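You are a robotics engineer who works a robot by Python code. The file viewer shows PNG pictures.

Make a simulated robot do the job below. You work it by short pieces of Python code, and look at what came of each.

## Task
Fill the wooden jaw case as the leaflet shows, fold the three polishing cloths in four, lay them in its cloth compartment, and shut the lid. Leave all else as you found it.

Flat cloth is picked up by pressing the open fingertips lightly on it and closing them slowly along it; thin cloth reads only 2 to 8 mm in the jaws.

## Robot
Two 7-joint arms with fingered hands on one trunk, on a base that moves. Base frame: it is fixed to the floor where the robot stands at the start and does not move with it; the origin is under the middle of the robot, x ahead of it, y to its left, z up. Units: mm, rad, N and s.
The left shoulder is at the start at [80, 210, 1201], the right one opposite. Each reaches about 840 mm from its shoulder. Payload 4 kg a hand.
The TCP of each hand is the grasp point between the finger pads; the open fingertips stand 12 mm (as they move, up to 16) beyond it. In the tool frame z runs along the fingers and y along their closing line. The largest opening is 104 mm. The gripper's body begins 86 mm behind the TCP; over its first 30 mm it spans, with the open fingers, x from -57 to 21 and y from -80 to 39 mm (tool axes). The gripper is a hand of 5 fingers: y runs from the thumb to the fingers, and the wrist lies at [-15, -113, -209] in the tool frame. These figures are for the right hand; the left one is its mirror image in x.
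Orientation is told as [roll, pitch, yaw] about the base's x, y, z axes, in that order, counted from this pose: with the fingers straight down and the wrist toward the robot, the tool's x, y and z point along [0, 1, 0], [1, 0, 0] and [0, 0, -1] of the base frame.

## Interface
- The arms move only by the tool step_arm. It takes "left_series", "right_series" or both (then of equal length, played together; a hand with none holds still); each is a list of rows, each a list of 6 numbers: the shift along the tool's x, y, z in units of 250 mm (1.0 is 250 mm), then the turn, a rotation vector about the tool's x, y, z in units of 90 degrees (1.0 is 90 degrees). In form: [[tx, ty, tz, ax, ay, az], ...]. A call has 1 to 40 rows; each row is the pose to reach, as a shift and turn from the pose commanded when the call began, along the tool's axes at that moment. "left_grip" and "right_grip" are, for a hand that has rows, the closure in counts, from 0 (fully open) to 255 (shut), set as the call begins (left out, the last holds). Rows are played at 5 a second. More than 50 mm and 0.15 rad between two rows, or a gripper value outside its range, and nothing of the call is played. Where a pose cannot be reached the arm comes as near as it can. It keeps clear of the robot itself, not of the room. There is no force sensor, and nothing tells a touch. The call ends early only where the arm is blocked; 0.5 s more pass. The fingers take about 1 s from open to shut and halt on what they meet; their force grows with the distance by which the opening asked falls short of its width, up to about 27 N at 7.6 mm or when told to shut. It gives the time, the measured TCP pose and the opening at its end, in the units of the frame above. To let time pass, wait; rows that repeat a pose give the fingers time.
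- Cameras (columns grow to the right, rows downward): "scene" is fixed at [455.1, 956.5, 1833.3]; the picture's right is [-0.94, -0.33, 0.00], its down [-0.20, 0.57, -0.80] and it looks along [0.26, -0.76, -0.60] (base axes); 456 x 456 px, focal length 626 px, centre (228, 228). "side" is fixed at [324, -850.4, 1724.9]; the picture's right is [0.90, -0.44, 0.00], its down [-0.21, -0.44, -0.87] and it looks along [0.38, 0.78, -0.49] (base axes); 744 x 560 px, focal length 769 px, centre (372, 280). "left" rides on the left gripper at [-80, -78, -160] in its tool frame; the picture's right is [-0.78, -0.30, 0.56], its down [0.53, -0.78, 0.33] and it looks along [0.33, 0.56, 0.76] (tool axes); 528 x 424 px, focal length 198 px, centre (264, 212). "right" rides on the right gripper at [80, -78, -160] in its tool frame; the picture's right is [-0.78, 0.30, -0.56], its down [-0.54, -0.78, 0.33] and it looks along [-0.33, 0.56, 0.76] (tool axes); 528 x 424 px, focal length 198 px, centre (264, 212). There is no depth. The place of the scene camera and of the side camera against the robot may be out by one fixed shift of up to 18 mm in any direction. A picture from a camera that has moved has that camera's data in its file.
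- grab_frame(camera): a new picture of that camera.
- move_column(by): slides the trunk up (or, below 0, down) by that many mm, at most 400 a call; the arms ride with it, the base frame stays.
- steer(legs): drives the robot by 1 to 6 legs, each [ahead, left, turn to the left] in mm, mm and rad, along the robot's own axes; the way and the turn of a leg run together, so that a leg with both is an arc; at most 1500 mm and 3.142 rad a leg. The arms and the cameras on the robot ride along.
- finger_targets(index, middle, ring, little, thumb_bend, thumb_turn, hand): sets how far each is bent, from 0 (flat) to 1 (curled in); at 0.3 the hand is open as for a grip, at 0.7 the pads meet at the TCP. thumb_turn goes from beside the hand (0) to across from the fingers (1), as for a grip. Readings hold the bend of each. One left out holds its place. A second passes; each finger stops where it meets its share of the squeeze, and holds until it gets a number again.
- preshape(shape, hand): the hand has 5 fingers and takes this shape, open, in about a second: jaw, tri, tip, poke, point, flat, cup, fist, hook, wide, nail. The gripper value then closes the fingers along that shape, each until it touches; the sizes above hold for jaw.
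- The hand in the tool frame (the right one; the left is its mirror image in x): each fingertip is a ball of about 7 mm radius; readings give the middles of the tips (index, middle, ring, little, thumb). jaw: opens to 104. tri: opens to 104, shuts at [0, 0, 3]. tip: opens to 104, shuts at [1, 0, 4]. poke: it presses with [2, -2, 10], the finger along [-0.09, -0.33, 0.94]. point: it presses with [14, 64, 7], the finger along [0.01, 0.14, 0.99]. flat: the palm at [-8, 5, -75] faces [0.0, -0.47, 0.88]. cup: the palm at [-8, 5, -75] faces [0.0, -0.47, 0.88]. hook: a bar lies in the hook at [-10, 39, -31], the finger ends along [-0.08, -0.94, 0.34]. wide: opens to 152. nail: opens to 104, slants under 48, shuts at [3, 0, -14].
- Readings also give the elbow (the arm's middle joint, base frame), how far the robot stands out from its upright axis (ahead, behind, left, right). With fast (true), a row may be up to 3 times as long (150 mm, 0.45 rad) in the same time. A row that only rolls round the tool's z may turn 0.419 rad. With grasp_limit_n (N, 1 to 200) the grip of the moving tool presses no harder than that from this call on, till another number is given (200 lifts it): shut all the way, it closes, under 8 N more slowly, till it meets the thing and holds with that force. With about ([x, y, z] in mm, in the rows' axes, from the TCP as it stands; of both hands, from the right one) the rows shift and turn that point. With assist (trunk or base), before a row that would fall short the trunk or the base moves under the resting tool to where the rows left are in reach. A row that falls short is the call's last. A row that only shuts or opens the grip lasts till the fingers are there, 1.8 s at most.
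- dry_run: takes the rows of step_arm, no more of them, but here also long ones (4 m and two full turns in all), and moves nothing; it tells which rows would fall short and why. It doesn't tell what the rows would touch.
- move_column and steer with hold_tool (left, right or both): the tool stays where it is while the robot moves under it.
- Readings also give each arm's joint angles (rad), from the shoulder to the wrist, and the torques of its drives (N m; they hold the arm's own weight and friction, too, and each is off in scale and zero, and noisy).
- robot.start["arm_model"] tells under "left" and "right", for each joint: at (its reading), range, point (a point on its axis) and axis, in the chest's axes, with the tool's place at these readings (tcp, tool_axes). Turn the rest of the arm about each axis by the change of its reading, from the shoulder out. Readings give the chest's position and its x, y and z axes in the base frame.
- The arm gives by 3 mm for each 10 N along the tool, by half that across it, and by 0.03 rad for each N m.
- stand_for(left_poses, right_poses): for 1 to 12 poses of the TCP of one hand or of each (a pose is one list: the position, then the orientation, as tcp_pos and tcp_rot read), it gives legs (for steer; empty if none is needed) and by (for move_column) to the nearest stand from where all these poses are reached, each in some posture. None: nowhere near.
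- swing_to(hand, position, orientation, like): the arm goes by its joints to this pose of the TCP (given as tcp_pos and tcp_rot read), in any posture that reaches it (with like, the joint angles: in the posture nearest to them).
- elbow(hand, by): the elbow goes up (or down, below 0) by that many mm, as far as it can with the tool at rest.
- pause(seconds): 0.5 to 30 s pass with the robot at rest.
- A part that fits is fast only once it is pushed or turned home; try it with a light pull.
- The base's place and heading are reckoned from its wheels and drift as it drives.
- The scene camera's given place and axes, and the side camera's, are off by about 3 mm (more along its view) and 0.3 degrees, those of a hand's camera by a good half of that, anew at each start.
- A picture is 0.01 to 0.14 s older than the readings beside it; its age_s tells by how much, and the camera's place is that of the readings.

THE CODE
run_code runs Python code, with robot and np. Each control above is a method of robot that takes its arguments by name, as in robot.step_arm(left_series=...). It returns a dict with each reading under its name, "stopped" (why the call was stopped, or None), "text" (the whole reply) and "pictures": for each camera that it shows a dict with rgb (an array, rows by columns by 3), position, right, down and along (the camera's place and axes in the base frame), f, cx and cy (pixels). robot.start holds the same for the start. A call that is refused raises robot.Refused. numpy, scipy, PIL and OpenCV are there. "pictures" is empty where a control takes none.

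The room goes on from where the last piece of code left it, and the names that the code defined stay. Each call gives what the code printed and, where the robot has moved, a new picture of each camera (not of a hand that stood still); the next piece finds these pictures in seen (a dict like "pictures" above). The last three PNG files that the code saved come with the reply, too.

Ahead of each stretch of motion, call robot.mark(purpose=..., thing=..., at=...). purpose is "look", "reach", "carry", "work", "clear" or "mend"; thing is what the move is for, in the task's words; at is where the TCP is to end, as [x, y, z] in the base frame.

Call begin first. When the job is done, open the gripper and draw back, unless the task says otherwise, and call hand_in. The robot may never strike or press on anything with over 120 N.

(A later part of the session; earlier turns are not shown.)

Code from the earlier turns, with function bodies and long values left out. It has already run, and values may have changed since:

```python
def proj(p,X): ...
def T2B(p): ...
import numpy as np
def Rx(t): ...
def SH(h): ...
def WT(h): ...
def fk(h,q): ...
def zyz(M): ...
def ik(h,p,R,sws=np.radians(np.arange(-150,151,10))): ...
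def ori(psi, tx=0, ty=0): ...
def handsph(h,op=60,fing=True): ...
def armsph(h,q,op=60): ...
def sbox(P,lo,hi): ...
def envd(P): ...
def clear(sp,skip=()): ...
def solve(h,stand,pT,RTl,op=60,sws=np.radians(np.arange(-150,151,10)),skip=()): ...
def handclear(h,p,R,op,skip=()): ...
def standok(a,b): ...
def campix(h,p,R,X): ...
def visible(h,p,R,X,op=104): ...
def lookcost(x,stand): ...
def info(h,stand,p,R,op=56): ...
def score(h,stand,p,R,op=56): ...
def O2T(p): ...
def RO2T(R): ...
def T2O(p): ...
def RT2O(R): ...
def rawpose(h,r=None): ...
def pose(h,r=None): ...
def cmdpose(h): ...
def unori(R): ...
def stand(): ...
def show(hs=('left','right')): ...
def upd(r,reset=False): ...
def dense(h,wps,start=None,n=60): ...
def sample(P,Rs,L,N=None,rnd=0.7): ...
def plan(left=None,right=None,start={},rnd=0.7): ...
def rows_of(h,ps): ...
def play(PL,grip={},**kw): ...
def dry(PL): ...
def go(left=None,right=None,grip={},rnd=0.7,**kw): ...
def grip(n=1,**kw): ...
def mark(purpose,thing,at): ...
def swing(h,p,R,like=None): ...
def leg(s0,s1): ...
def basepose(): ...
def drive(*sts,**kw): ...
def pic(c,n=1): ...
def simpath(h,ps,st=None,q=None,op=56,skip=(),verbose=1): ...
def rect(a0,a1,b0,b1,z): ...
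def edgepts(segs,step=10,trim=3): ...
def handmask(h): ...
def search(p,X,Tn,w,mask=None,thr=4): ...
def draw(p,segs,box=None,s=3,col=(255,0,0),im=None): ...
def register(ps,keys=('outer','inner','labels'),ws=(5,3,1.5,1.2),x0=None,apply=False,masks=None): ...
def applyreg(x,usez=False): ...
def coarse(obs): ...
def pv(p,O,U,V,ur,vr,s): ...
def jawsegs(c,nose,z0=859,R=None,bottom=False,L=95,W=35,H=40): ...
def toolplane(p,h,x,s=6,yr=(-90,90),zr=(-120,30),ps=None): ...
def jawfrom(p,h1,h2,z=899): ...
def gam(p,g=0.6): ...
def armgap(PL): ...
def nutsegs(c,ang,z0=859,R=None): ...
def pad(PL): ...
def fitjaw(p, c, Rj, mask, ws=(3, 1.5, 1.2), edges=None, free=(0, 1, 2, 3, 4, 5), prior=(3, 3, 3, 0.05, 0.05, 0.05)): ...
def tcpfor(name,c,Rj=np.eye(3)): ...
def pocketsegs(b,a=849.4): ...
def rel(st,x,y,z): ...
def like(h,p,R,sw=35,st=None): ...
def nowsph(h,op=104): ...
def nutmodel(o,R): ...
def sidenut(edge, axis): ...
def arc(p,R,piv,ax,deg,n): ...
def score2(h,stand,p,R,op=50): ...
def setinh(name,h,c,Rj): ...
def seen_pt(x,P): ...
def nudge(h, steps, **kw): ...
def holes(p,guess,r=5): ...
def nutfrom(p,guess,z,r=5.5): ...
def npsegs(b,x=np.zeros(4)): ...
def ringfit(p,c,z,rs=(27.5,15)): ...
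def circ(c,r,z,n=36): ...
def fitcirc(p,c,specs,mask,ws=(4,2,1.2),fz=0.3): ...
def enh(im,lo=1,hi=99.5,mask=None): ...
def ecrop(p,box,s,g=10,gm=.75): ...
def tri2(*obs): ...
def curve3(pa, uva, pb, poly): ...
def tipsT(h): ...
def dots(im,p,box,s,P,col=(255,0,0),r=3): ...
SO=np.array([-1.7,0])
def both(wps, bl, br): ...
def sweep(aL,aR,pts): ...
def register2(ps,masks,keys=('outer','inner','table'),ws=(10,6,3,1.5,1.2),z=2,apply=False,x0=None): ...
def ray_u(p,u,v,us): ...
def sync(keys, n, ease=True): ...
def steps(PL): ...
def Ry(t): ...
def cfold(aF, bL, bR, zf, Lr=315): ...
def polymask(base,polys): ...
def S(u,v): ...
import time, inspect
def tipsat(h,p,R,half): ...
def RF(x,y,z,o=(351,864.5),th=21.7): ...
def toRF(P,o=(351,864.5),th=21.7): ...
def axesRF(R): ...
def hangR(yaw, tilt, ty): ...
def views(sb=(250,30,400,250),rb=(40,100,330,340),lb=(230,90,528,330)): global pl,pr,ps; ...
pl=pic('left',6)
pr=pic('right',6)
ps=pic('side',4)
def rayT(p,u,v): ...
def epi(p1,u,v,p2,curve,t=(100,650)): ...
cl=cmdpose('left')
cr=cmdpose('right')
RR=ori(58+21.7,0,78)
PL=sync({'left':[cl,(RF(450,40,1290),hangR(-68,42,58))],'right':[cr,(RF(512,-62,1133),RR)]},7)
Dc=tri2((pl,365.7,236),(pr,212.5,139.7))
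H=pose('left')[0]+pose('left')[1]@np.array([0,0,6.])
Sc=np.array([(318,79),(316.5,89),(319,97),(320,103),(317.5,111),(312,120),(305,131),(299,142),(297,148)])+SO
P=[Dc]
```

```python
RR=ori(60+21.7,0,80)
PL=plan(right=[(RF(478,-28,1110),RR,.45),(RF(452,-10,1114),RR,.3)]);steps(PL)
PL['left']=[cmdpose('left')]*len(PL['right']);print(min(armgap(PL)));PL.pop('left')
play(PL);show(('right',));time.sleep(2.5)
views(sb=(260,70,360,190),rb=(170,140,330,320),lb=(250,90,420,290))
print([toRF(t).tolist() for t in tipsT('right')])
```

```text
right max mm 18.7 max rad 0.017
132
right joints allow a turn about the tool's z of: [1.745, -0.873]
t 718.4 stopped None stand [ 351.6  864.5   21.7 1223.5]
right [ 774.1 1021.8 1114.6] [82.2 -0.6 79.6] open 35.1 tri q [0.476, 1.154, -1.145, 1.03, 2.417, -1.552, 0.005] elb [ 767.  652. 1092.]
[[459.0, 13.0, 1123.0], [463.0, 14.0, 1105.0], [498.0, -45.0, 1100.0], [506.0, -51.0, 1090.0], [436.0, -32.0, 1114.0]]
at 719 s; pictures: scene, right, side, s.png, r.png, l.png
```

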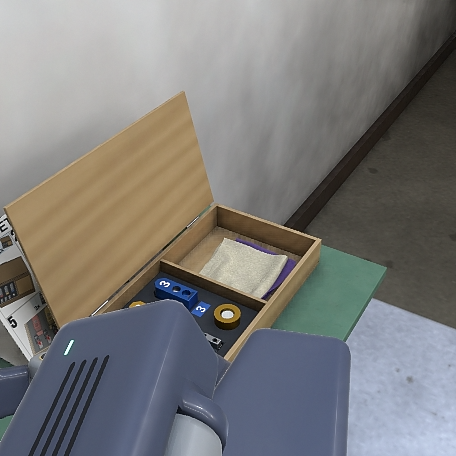

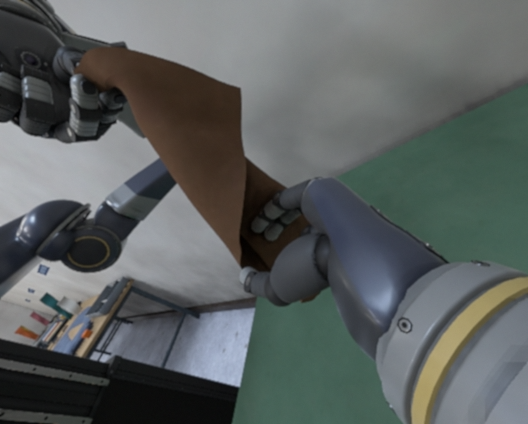

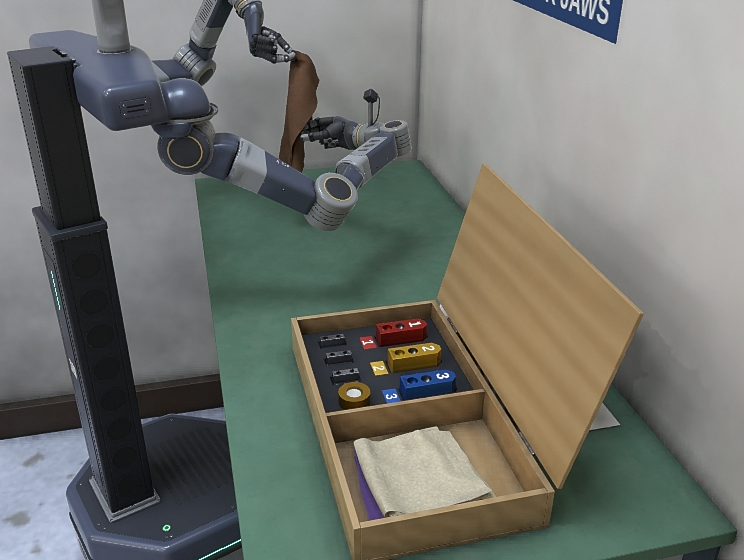

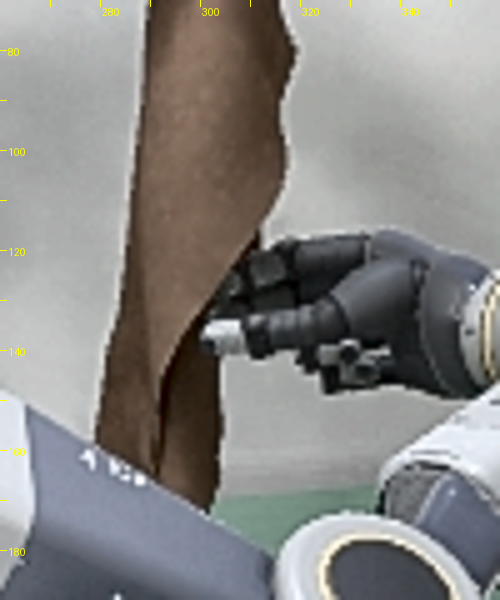

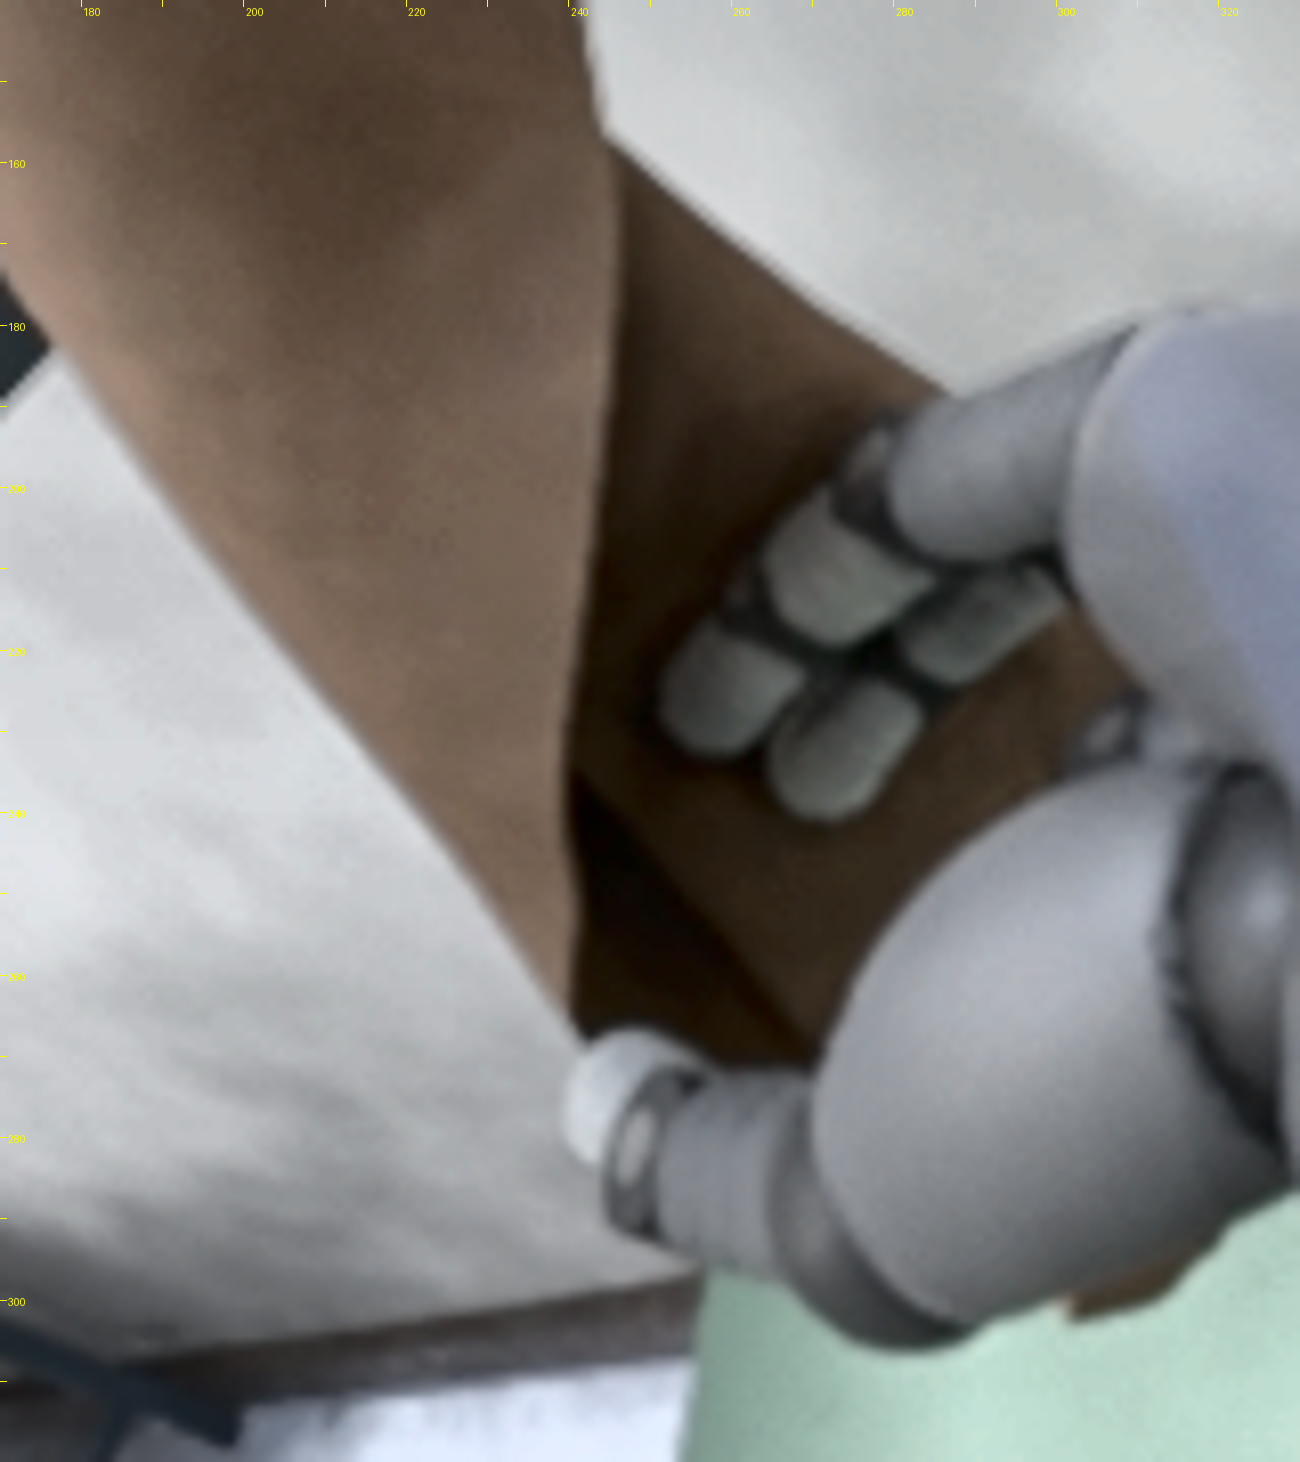

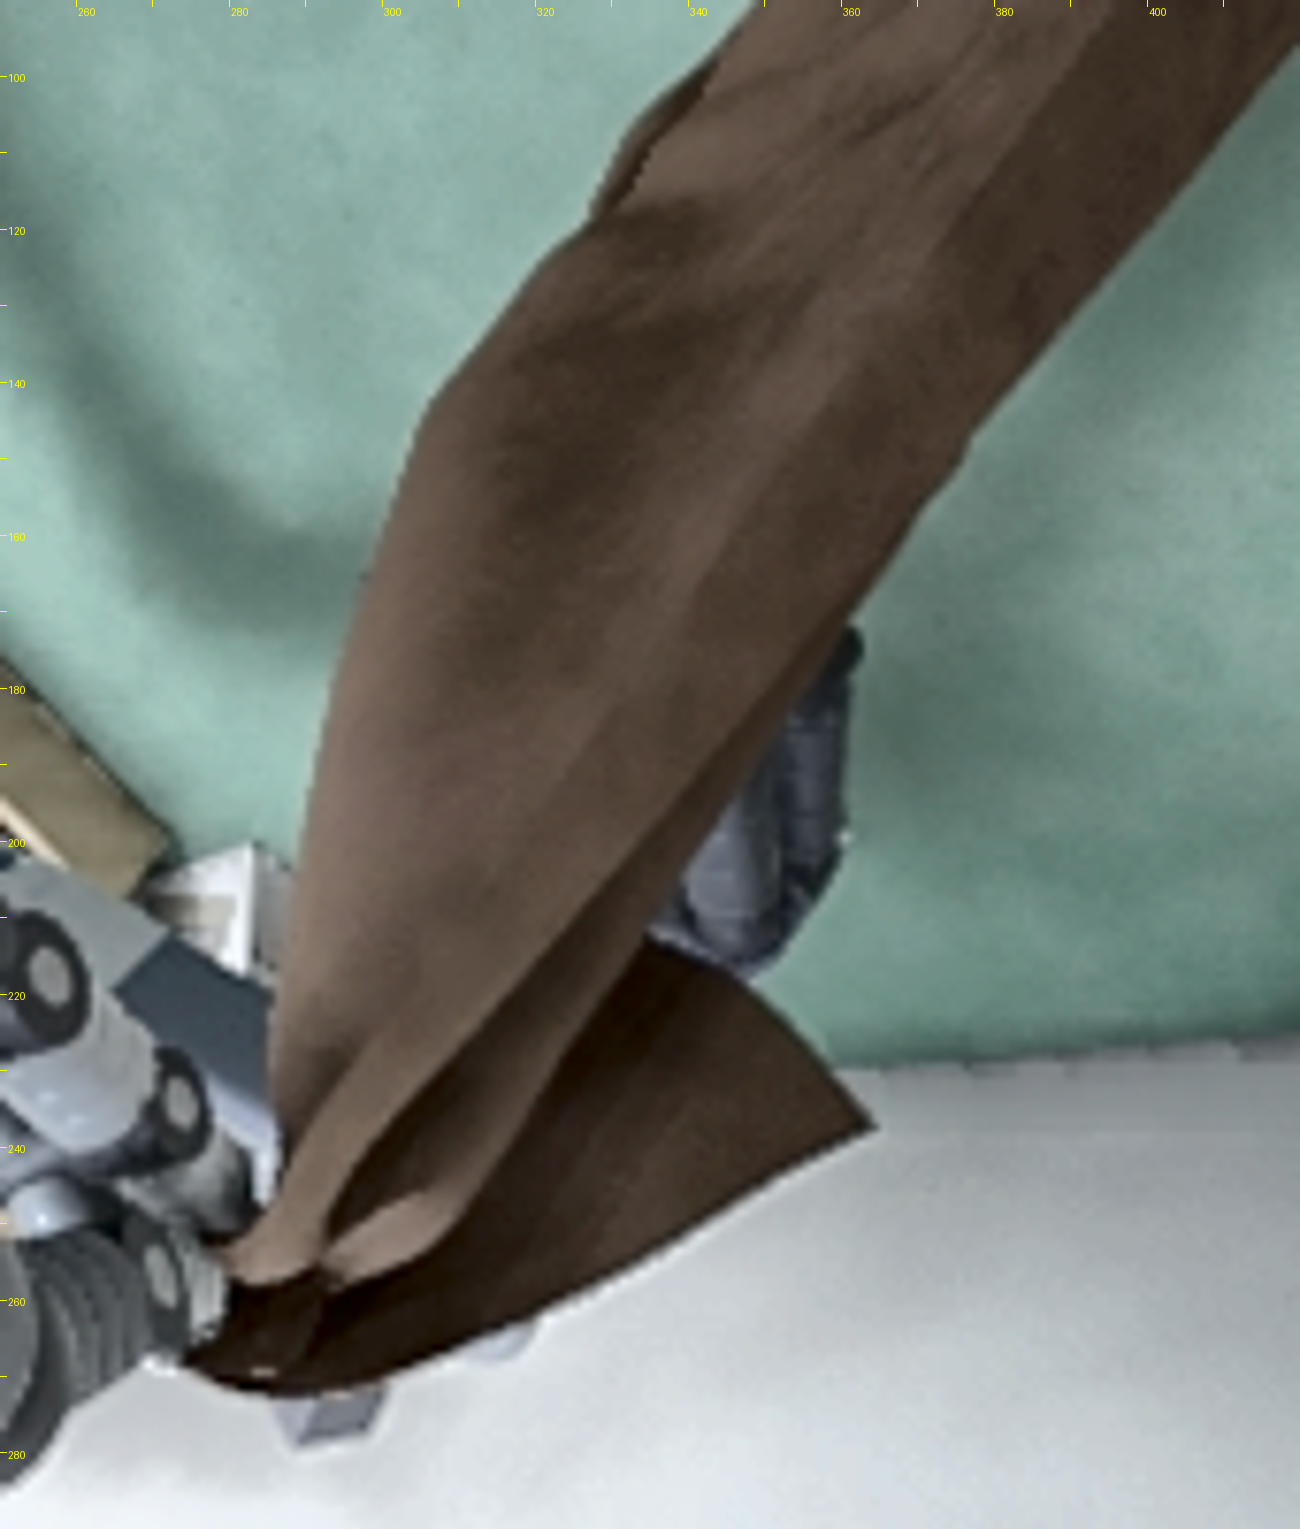

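```python
ps=pic('side',6);ecrop(ps,(272,70,332,175),12,5,.6).save('s.png')
Dc=tri2((pl,364.7,237.3),(pr,240.5,88));print(toRF(Dc),proj(ps,T2B(Dc)[None]).round(1))
Sc=np.array([(319,80),(316,89),(317,97),(317,104),(314.5,111),(309,119),(303,127),(297,136),(293,143),(291.5,150),(291,162)])+SO
pt,Rt=pose('right')
P=[Dc]
for u,v in [(241,115),(242,140),(244,155),(246.3,168),(245.5,185),(244,200),(242,215),(239.5,230),(239.5,240),(241.3,250),(240,262)]:
    X,e,uv=epi(pr,u,v,ps,Sc,(120,420));P.append(X);s=np.linalg.norm(np.diff(np.array(P),axis=0),axis=1).sum()
    print((u,v),toRF(X),'tool',(Rt.T@(X-pt)).round(0),'err',e.round(1),'S',uv.round(0),'L',proj(pl,T2B(X)[None]).round(0),'dist',np.linalg.norm(X-H).round(0),'s',s.round(0))
print(proj(ps,T2B(tipsT('right'))).round(1))
```

```text
[ 825.3 1106.5 1219.2] miss [1.2, 1.2]
[ 530.   50. 1219.] [[319.3  80.2]]
(241, 115) [ 515.   47. 1204.] tool [ 83.  82. -42.] err 0.1 S [315.  88.] L [[355. 218.]] dist 106.0 s 22.0
(242, 140) [ 503.   29. 1191.] tool [ 70.  60. -39.] err 0.2 S [315.  95.] L [[341. 211.]] dist 110.0 s 47.0
(244, 155) [ 498.   19. 1183.] tool [ 62.  48. -37.] err 0.0 S [315. 100.] L [[335. 207.]] dist 116.0 s 61.0
(246.3, 168) [ 493.   11. 1175.] tool [ 55.  40. -36.] err 0.0 S [315. 104.] L [[331. 203.]] dist 122.0 s 73.0
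(245.5, 185) [ 483.    5. 1167.] tool [ 48.  29. -29.] err 0.1 S [314. 109.] L [[325. 197.]] dist 129.0 s 87.0
(244, 200) [ 474.   -1. 1159.] tool [ 41.  20. -23.] err 0.1 S [312. 113.] L [[320. 191.]] dist 135.0 s 100.0
(242, 215) [ 463.   -3. 1151.] tool [ 34.  12. -13.] err 0.1 S [308. 117.] L [[315. 184.]] dist 143.0 s 114.0
(239.5, 230) [ 451.   -7. 1142.] tool [28.  3. -3.] err 0.1 S [305. 122.] L [[309. 177.]] dist 152.0 s 129.0
(239.5, 240) [ 442.   -6. 1133.] tool [20. -1.  7.] err 0.1 S [302. 126.] L [[307. 169.]] dist 161.0 s 142.0
(241.3, 250) [ 432.   -4. 1121.] tool [10. -4. 18.] err 0.2 S [298. 132.] L [[306. 160.]] dist 172.0 s 158.0
(240, 262) [ 421.   -7. 1112.] tool [  3. -12.  28.] err 0.1 S [295. 136.] L [[302. 154.]] dist 183.0 s 172.0
[[303.7 127.2]
 [305.2 133.9]
 [330.4 139.5]
 [334.7 143.5]
 [305.4 137.4]]
at 719 s; pictures: s.png
```

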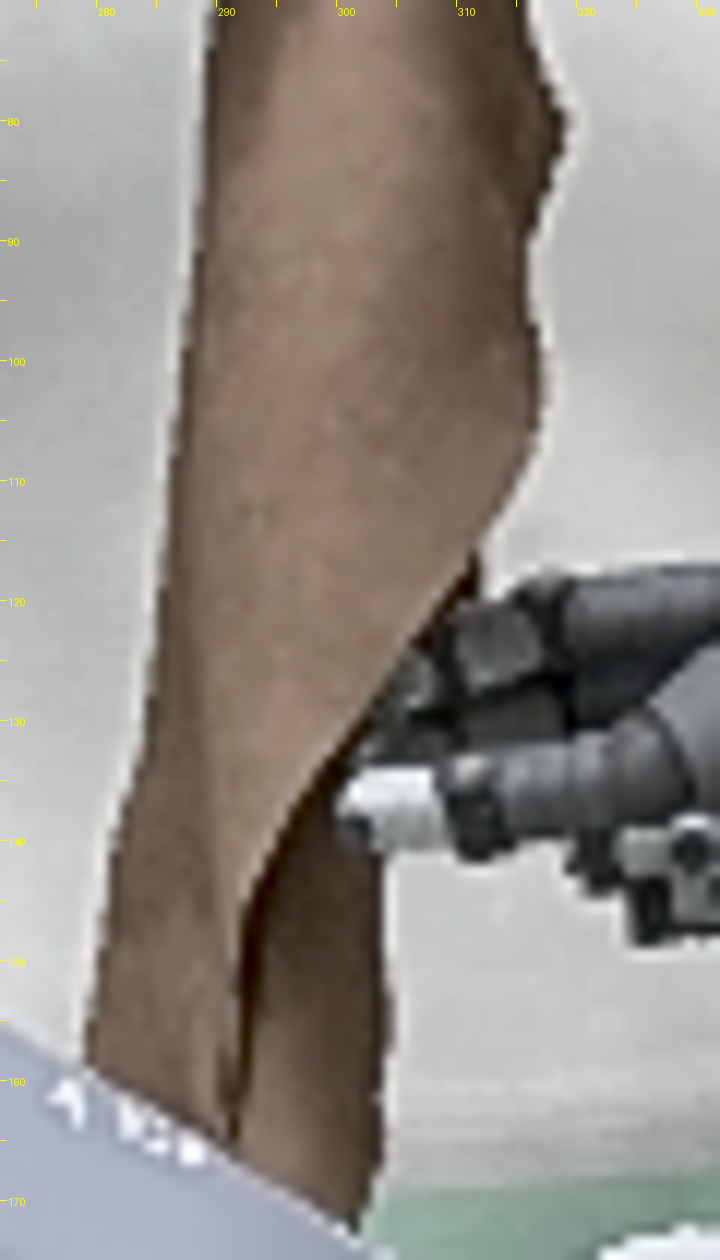

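```python
p,R=cmdpose('right')
play({'right':[(p+R@np.array(d,float),R) for d in [(2,-3,3),(6,-6,11),(12,-8,20),(18,-8,28),(21,-8,31)]]},{'right':203});show(('right',));time.sleep(2.5)
views(sb=(260,70,360,190),rb=(170,140,330,320),lb=(250,90,420,290))
ps=pic('side',6);ecrop(ps,(265,70,332,175),11,5,.6).save('s.png')
print(proj(ps,T2B(tipsT('right'))).round(1),proj(pl,T2B(tipsT('right'))).round(1))
```

```text
right joints allow a turn about the tool's z of: [1.92, -1.222]
t 720.2 stopped None stand [ 351.5  864.4   21.7 1223.5]
right [ 740.7 1018.6 1130.2] [81.9 -0.3 79.7] open 19.7 tri q [0.543, 1.117, -1.147, 1.22, 2.393, -1.475, 0.103] elb [ 759.  636. 1085.]
[[290.2 123.4]
 [291.7 130.3]
 [316.9 134.9]
 [321.  139. ]
 [291.3 131.5]] [[302.1 154.9]
 [308.1 149.3]
 [314.9 180.3]
 [318.7 181. ]
 [287.4 158.5]]
at 722 s; pictures: scene, right, side, r.png, l.png, s.png
```

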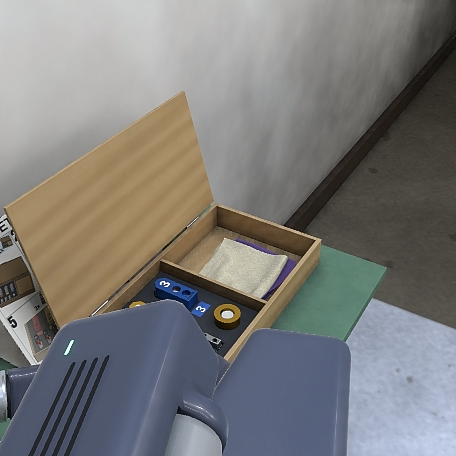

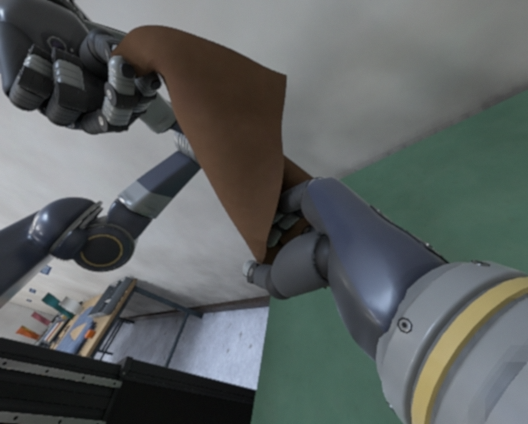

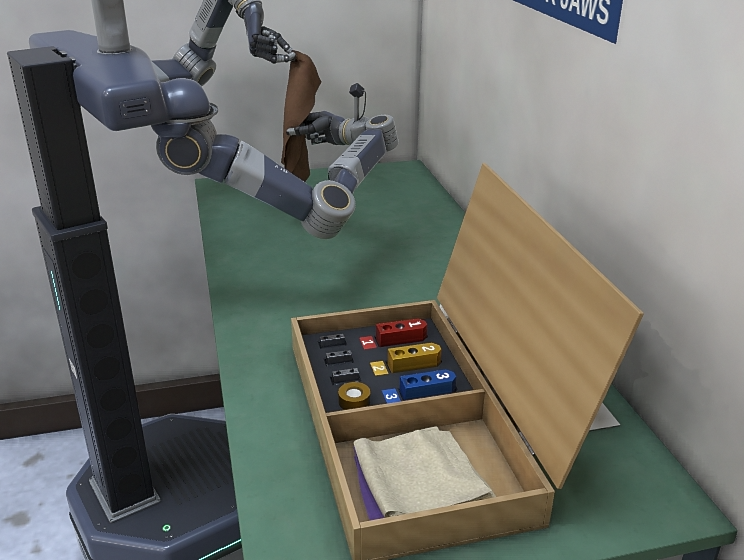

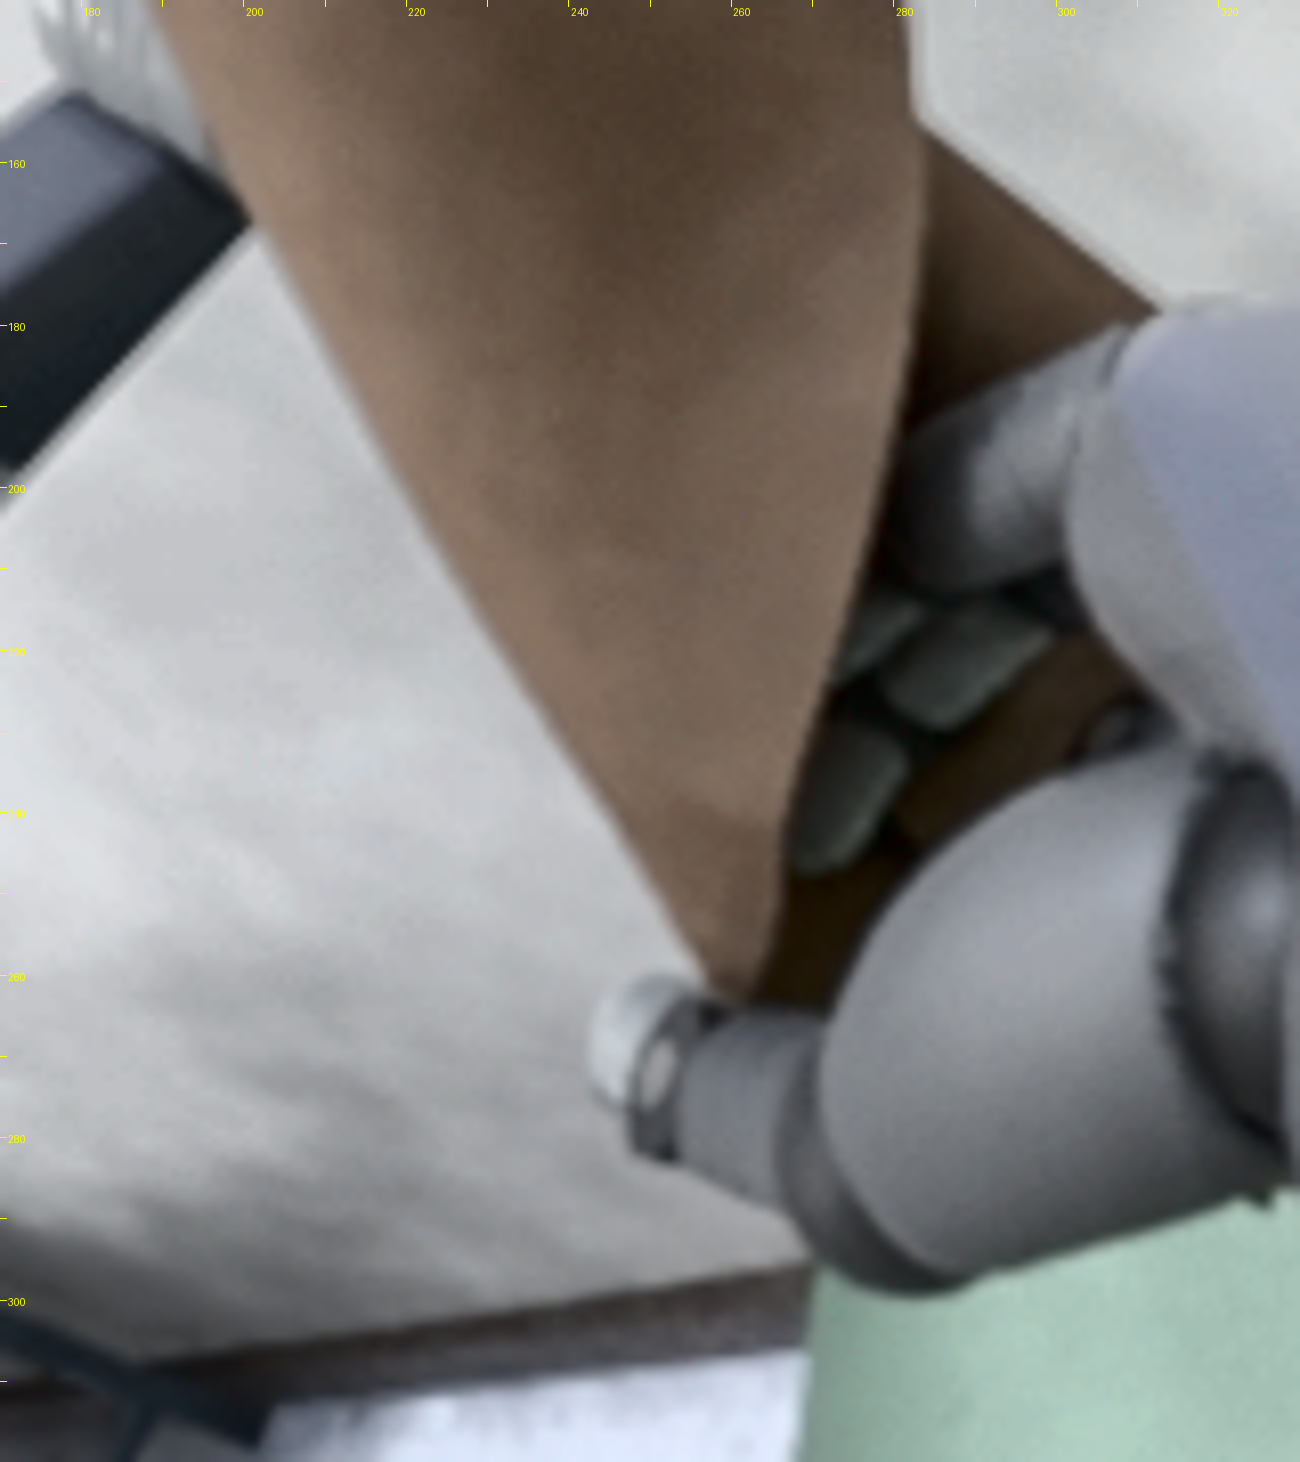

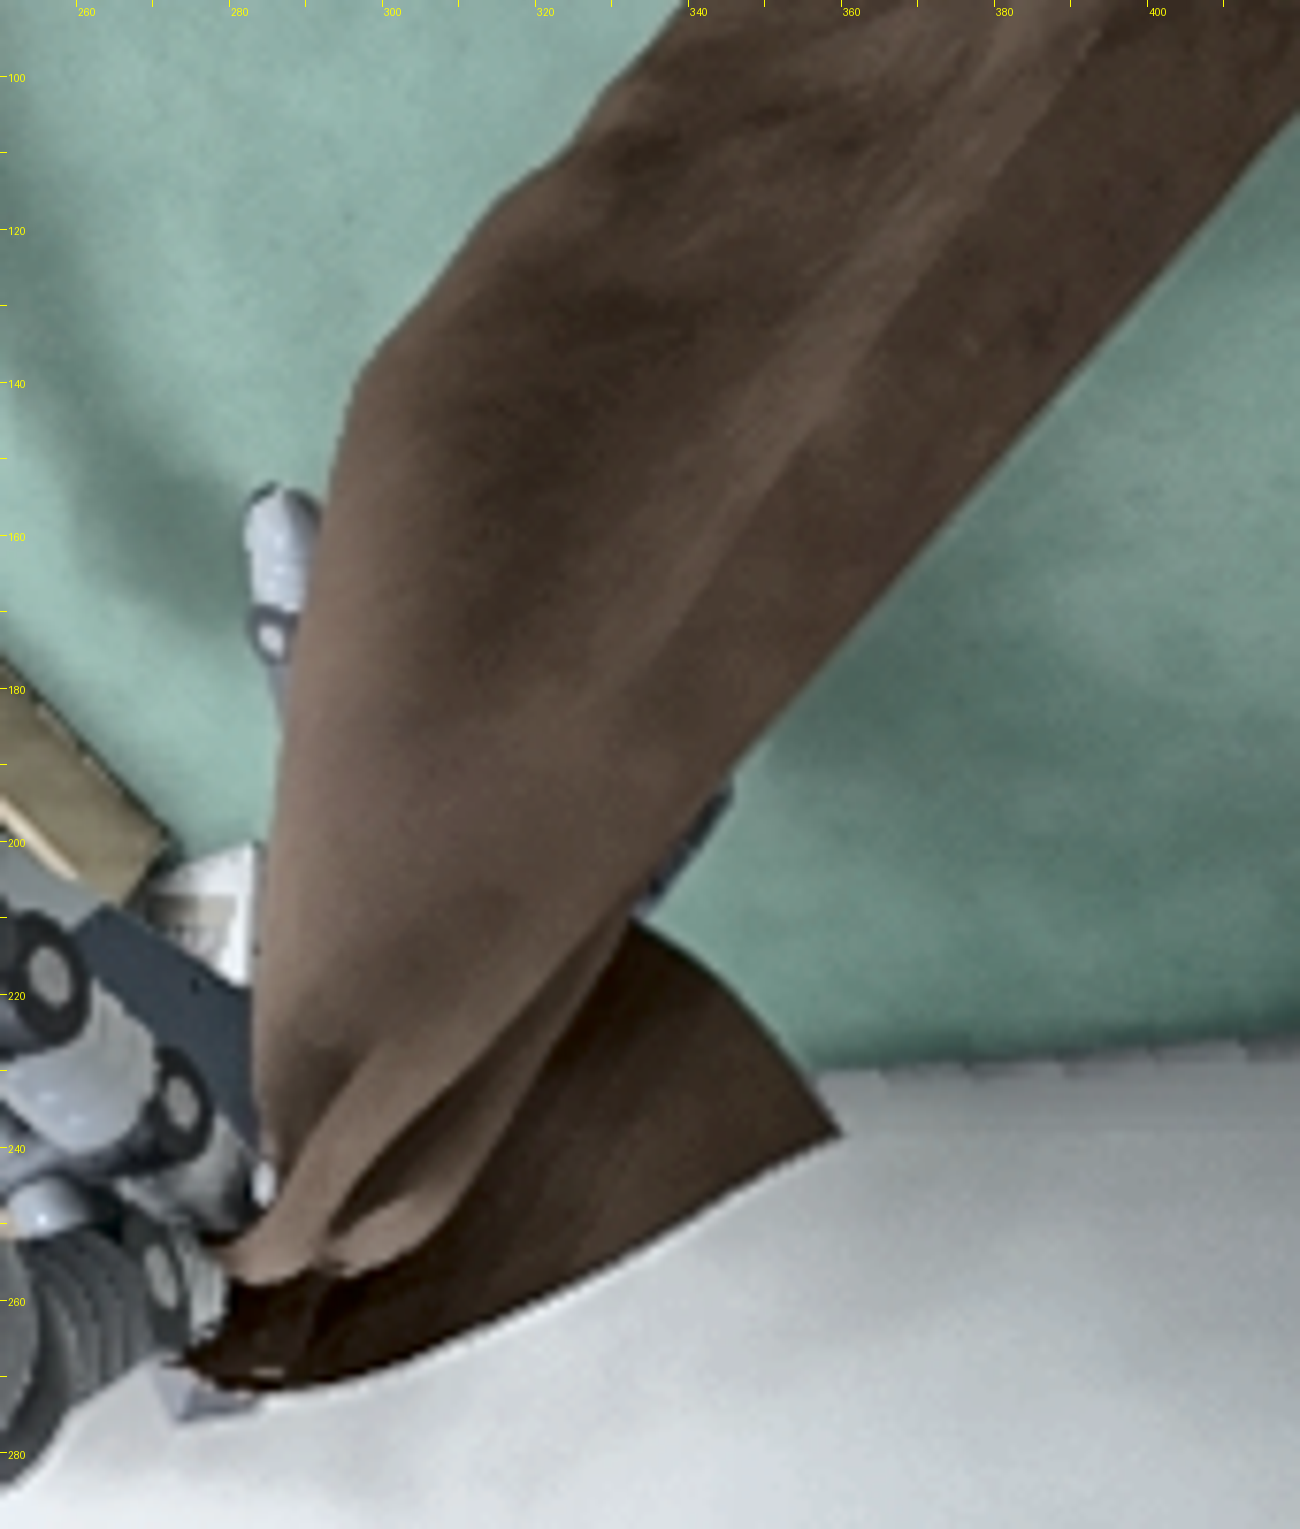

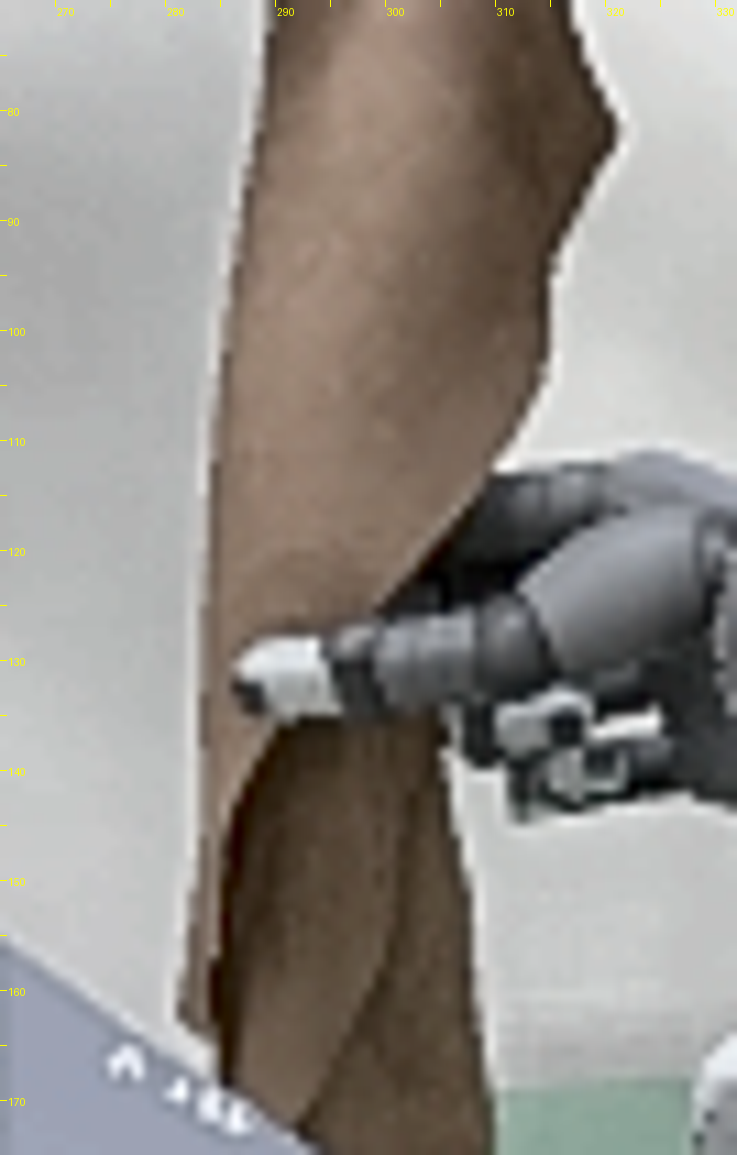

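```python
Dc=tri2((pl,360.3,238.3),(pr,286.5,75));print(toRF(Dc),proj(ps,T2B(Dc)[None]).round(1))
Sc=np.array([(321.3,82),(315,94),(315,102),(311.5,110),(306,118),(299,126),(290.5,136),(286,144),(284.5,152),(284,164)])+SO
pt,Rt=pose('right')
P=[Dc]
for u,v in [(284,100),(282,130),(282.5,152),(284,165),(282.7,182),(279.5,200),(275.5,214),(271,227),(267,240),(265.5,252),(263,262)]:
    X,e,uv=epi(pr,u,v,ps,Sc,(120,420));P.append(X);s=np.linalg.norm(np.diff(np.array(P),axis=0),axis=1).sum()
    print((u,v),toRF(X),'tool',(Rt.T@(X-pt)).round(0),'err',e.round(1),'S',uv.round(0),'L',proj(pl,T2B(X)[None]).round(0),'dist',np.linalg.norm(X-H).round(0),'s',s.round(0))
print('hold in tool',(Rt.T@(H-pt)).round(0),np.linalg.norm(H-pt))
```

```text
[ 829.6 1098.8 1217.1] miss [0.9, 0.9]
[ 531.   41. 1217.] [[321.7  81.8]]
(284, 100) [ 519.   45. 1204.] tool [ 61.  90. -76.] err 0.1 S [317.  87.] L [[357. 221.]] dist 108.0 s 18.0
(282, 130) [ 503.   36. 1189.] tool [ 48.  74. -64.] err 0.1 S [313.  95.] L [[345. 207.]] dist 111.0 s 42.0
(282.5, 152) [ 493.   20. 1180.] tool [ 39.  55. -61.] err 0.1 S [313. 101.] L [[333. 202.]] dist 116.0 s 63.0
(284, 165) [ 487.   18. 1171.] tool [ 32.  50. -56.] err 0.1 S [312. 105.] L [[331. 196.]] dist 123.0 s 73.0
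(282.7, 182) [ 477.   13. 1162.] tool [ 24.  42. -48.] err 0.1 S [310. 110.] L [[326. 189.]] dist 130.0 s 88.0
(279.5, 200) [ 465.   10. 1152.] tool [ 15.  32. -38.] err 0.1 S [306. 115.] L [[320. 180.]] dist 139.0 s 104.0
(275.5, 214) [ 454.    6. 1145.] tool [ 10.  24. -29.] err 0.1 S [303. 119.] L [[314. 174.]] dist 146.0 s 117.0
(271, 227) [ 442.    4. 1139.] tool [  5.  16. -19.] err 0.1 S [300. 123.] L [[309. 168.]] dist 153.0 s 131.0
(267, 240) [ 431.    0. 1132.] tool [ -0.   7. -10.] err 0.1 S [297. 127.] L [[303. 162.]] dist 162.0 s 145.0
(265.5, 252) [ 417.    4. 1117.] tool [-12.   4.   7.] err 0.1 S [291. 134.] L [[301. 149.]] dist 177.0 s 165.0
(263, 262) [ 407.    2. 1111.] tool [-17.  -4.  15.] err 0.1 S [288. 137.] L [[297. 144.]] dist 186.0 s 177.0
hold in tool [153.  48. -39.] 165.34678165488174
at 722 s; pictures: none, as the robot has not moved
```

```python
p,R=cmdpose('right')
play({'right':[(p+R@np.array(d,float),R) for d in [(4,1,5),(8,3,12)]]});time.sleep(2.5)
views(sb=(260,70,360,190),rb=(170,140,330,320),lb=(250,90,420,290))
ps=pic('side',6);ecrop(ps,(265,70,332,175),11,5,.6).save('s.png')
```

```text
right joints allow a turn about the tool's z of: [1.92, -1.222]
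at 723 s; pictures: scene, right, side, r.png, l.png, s.png
```

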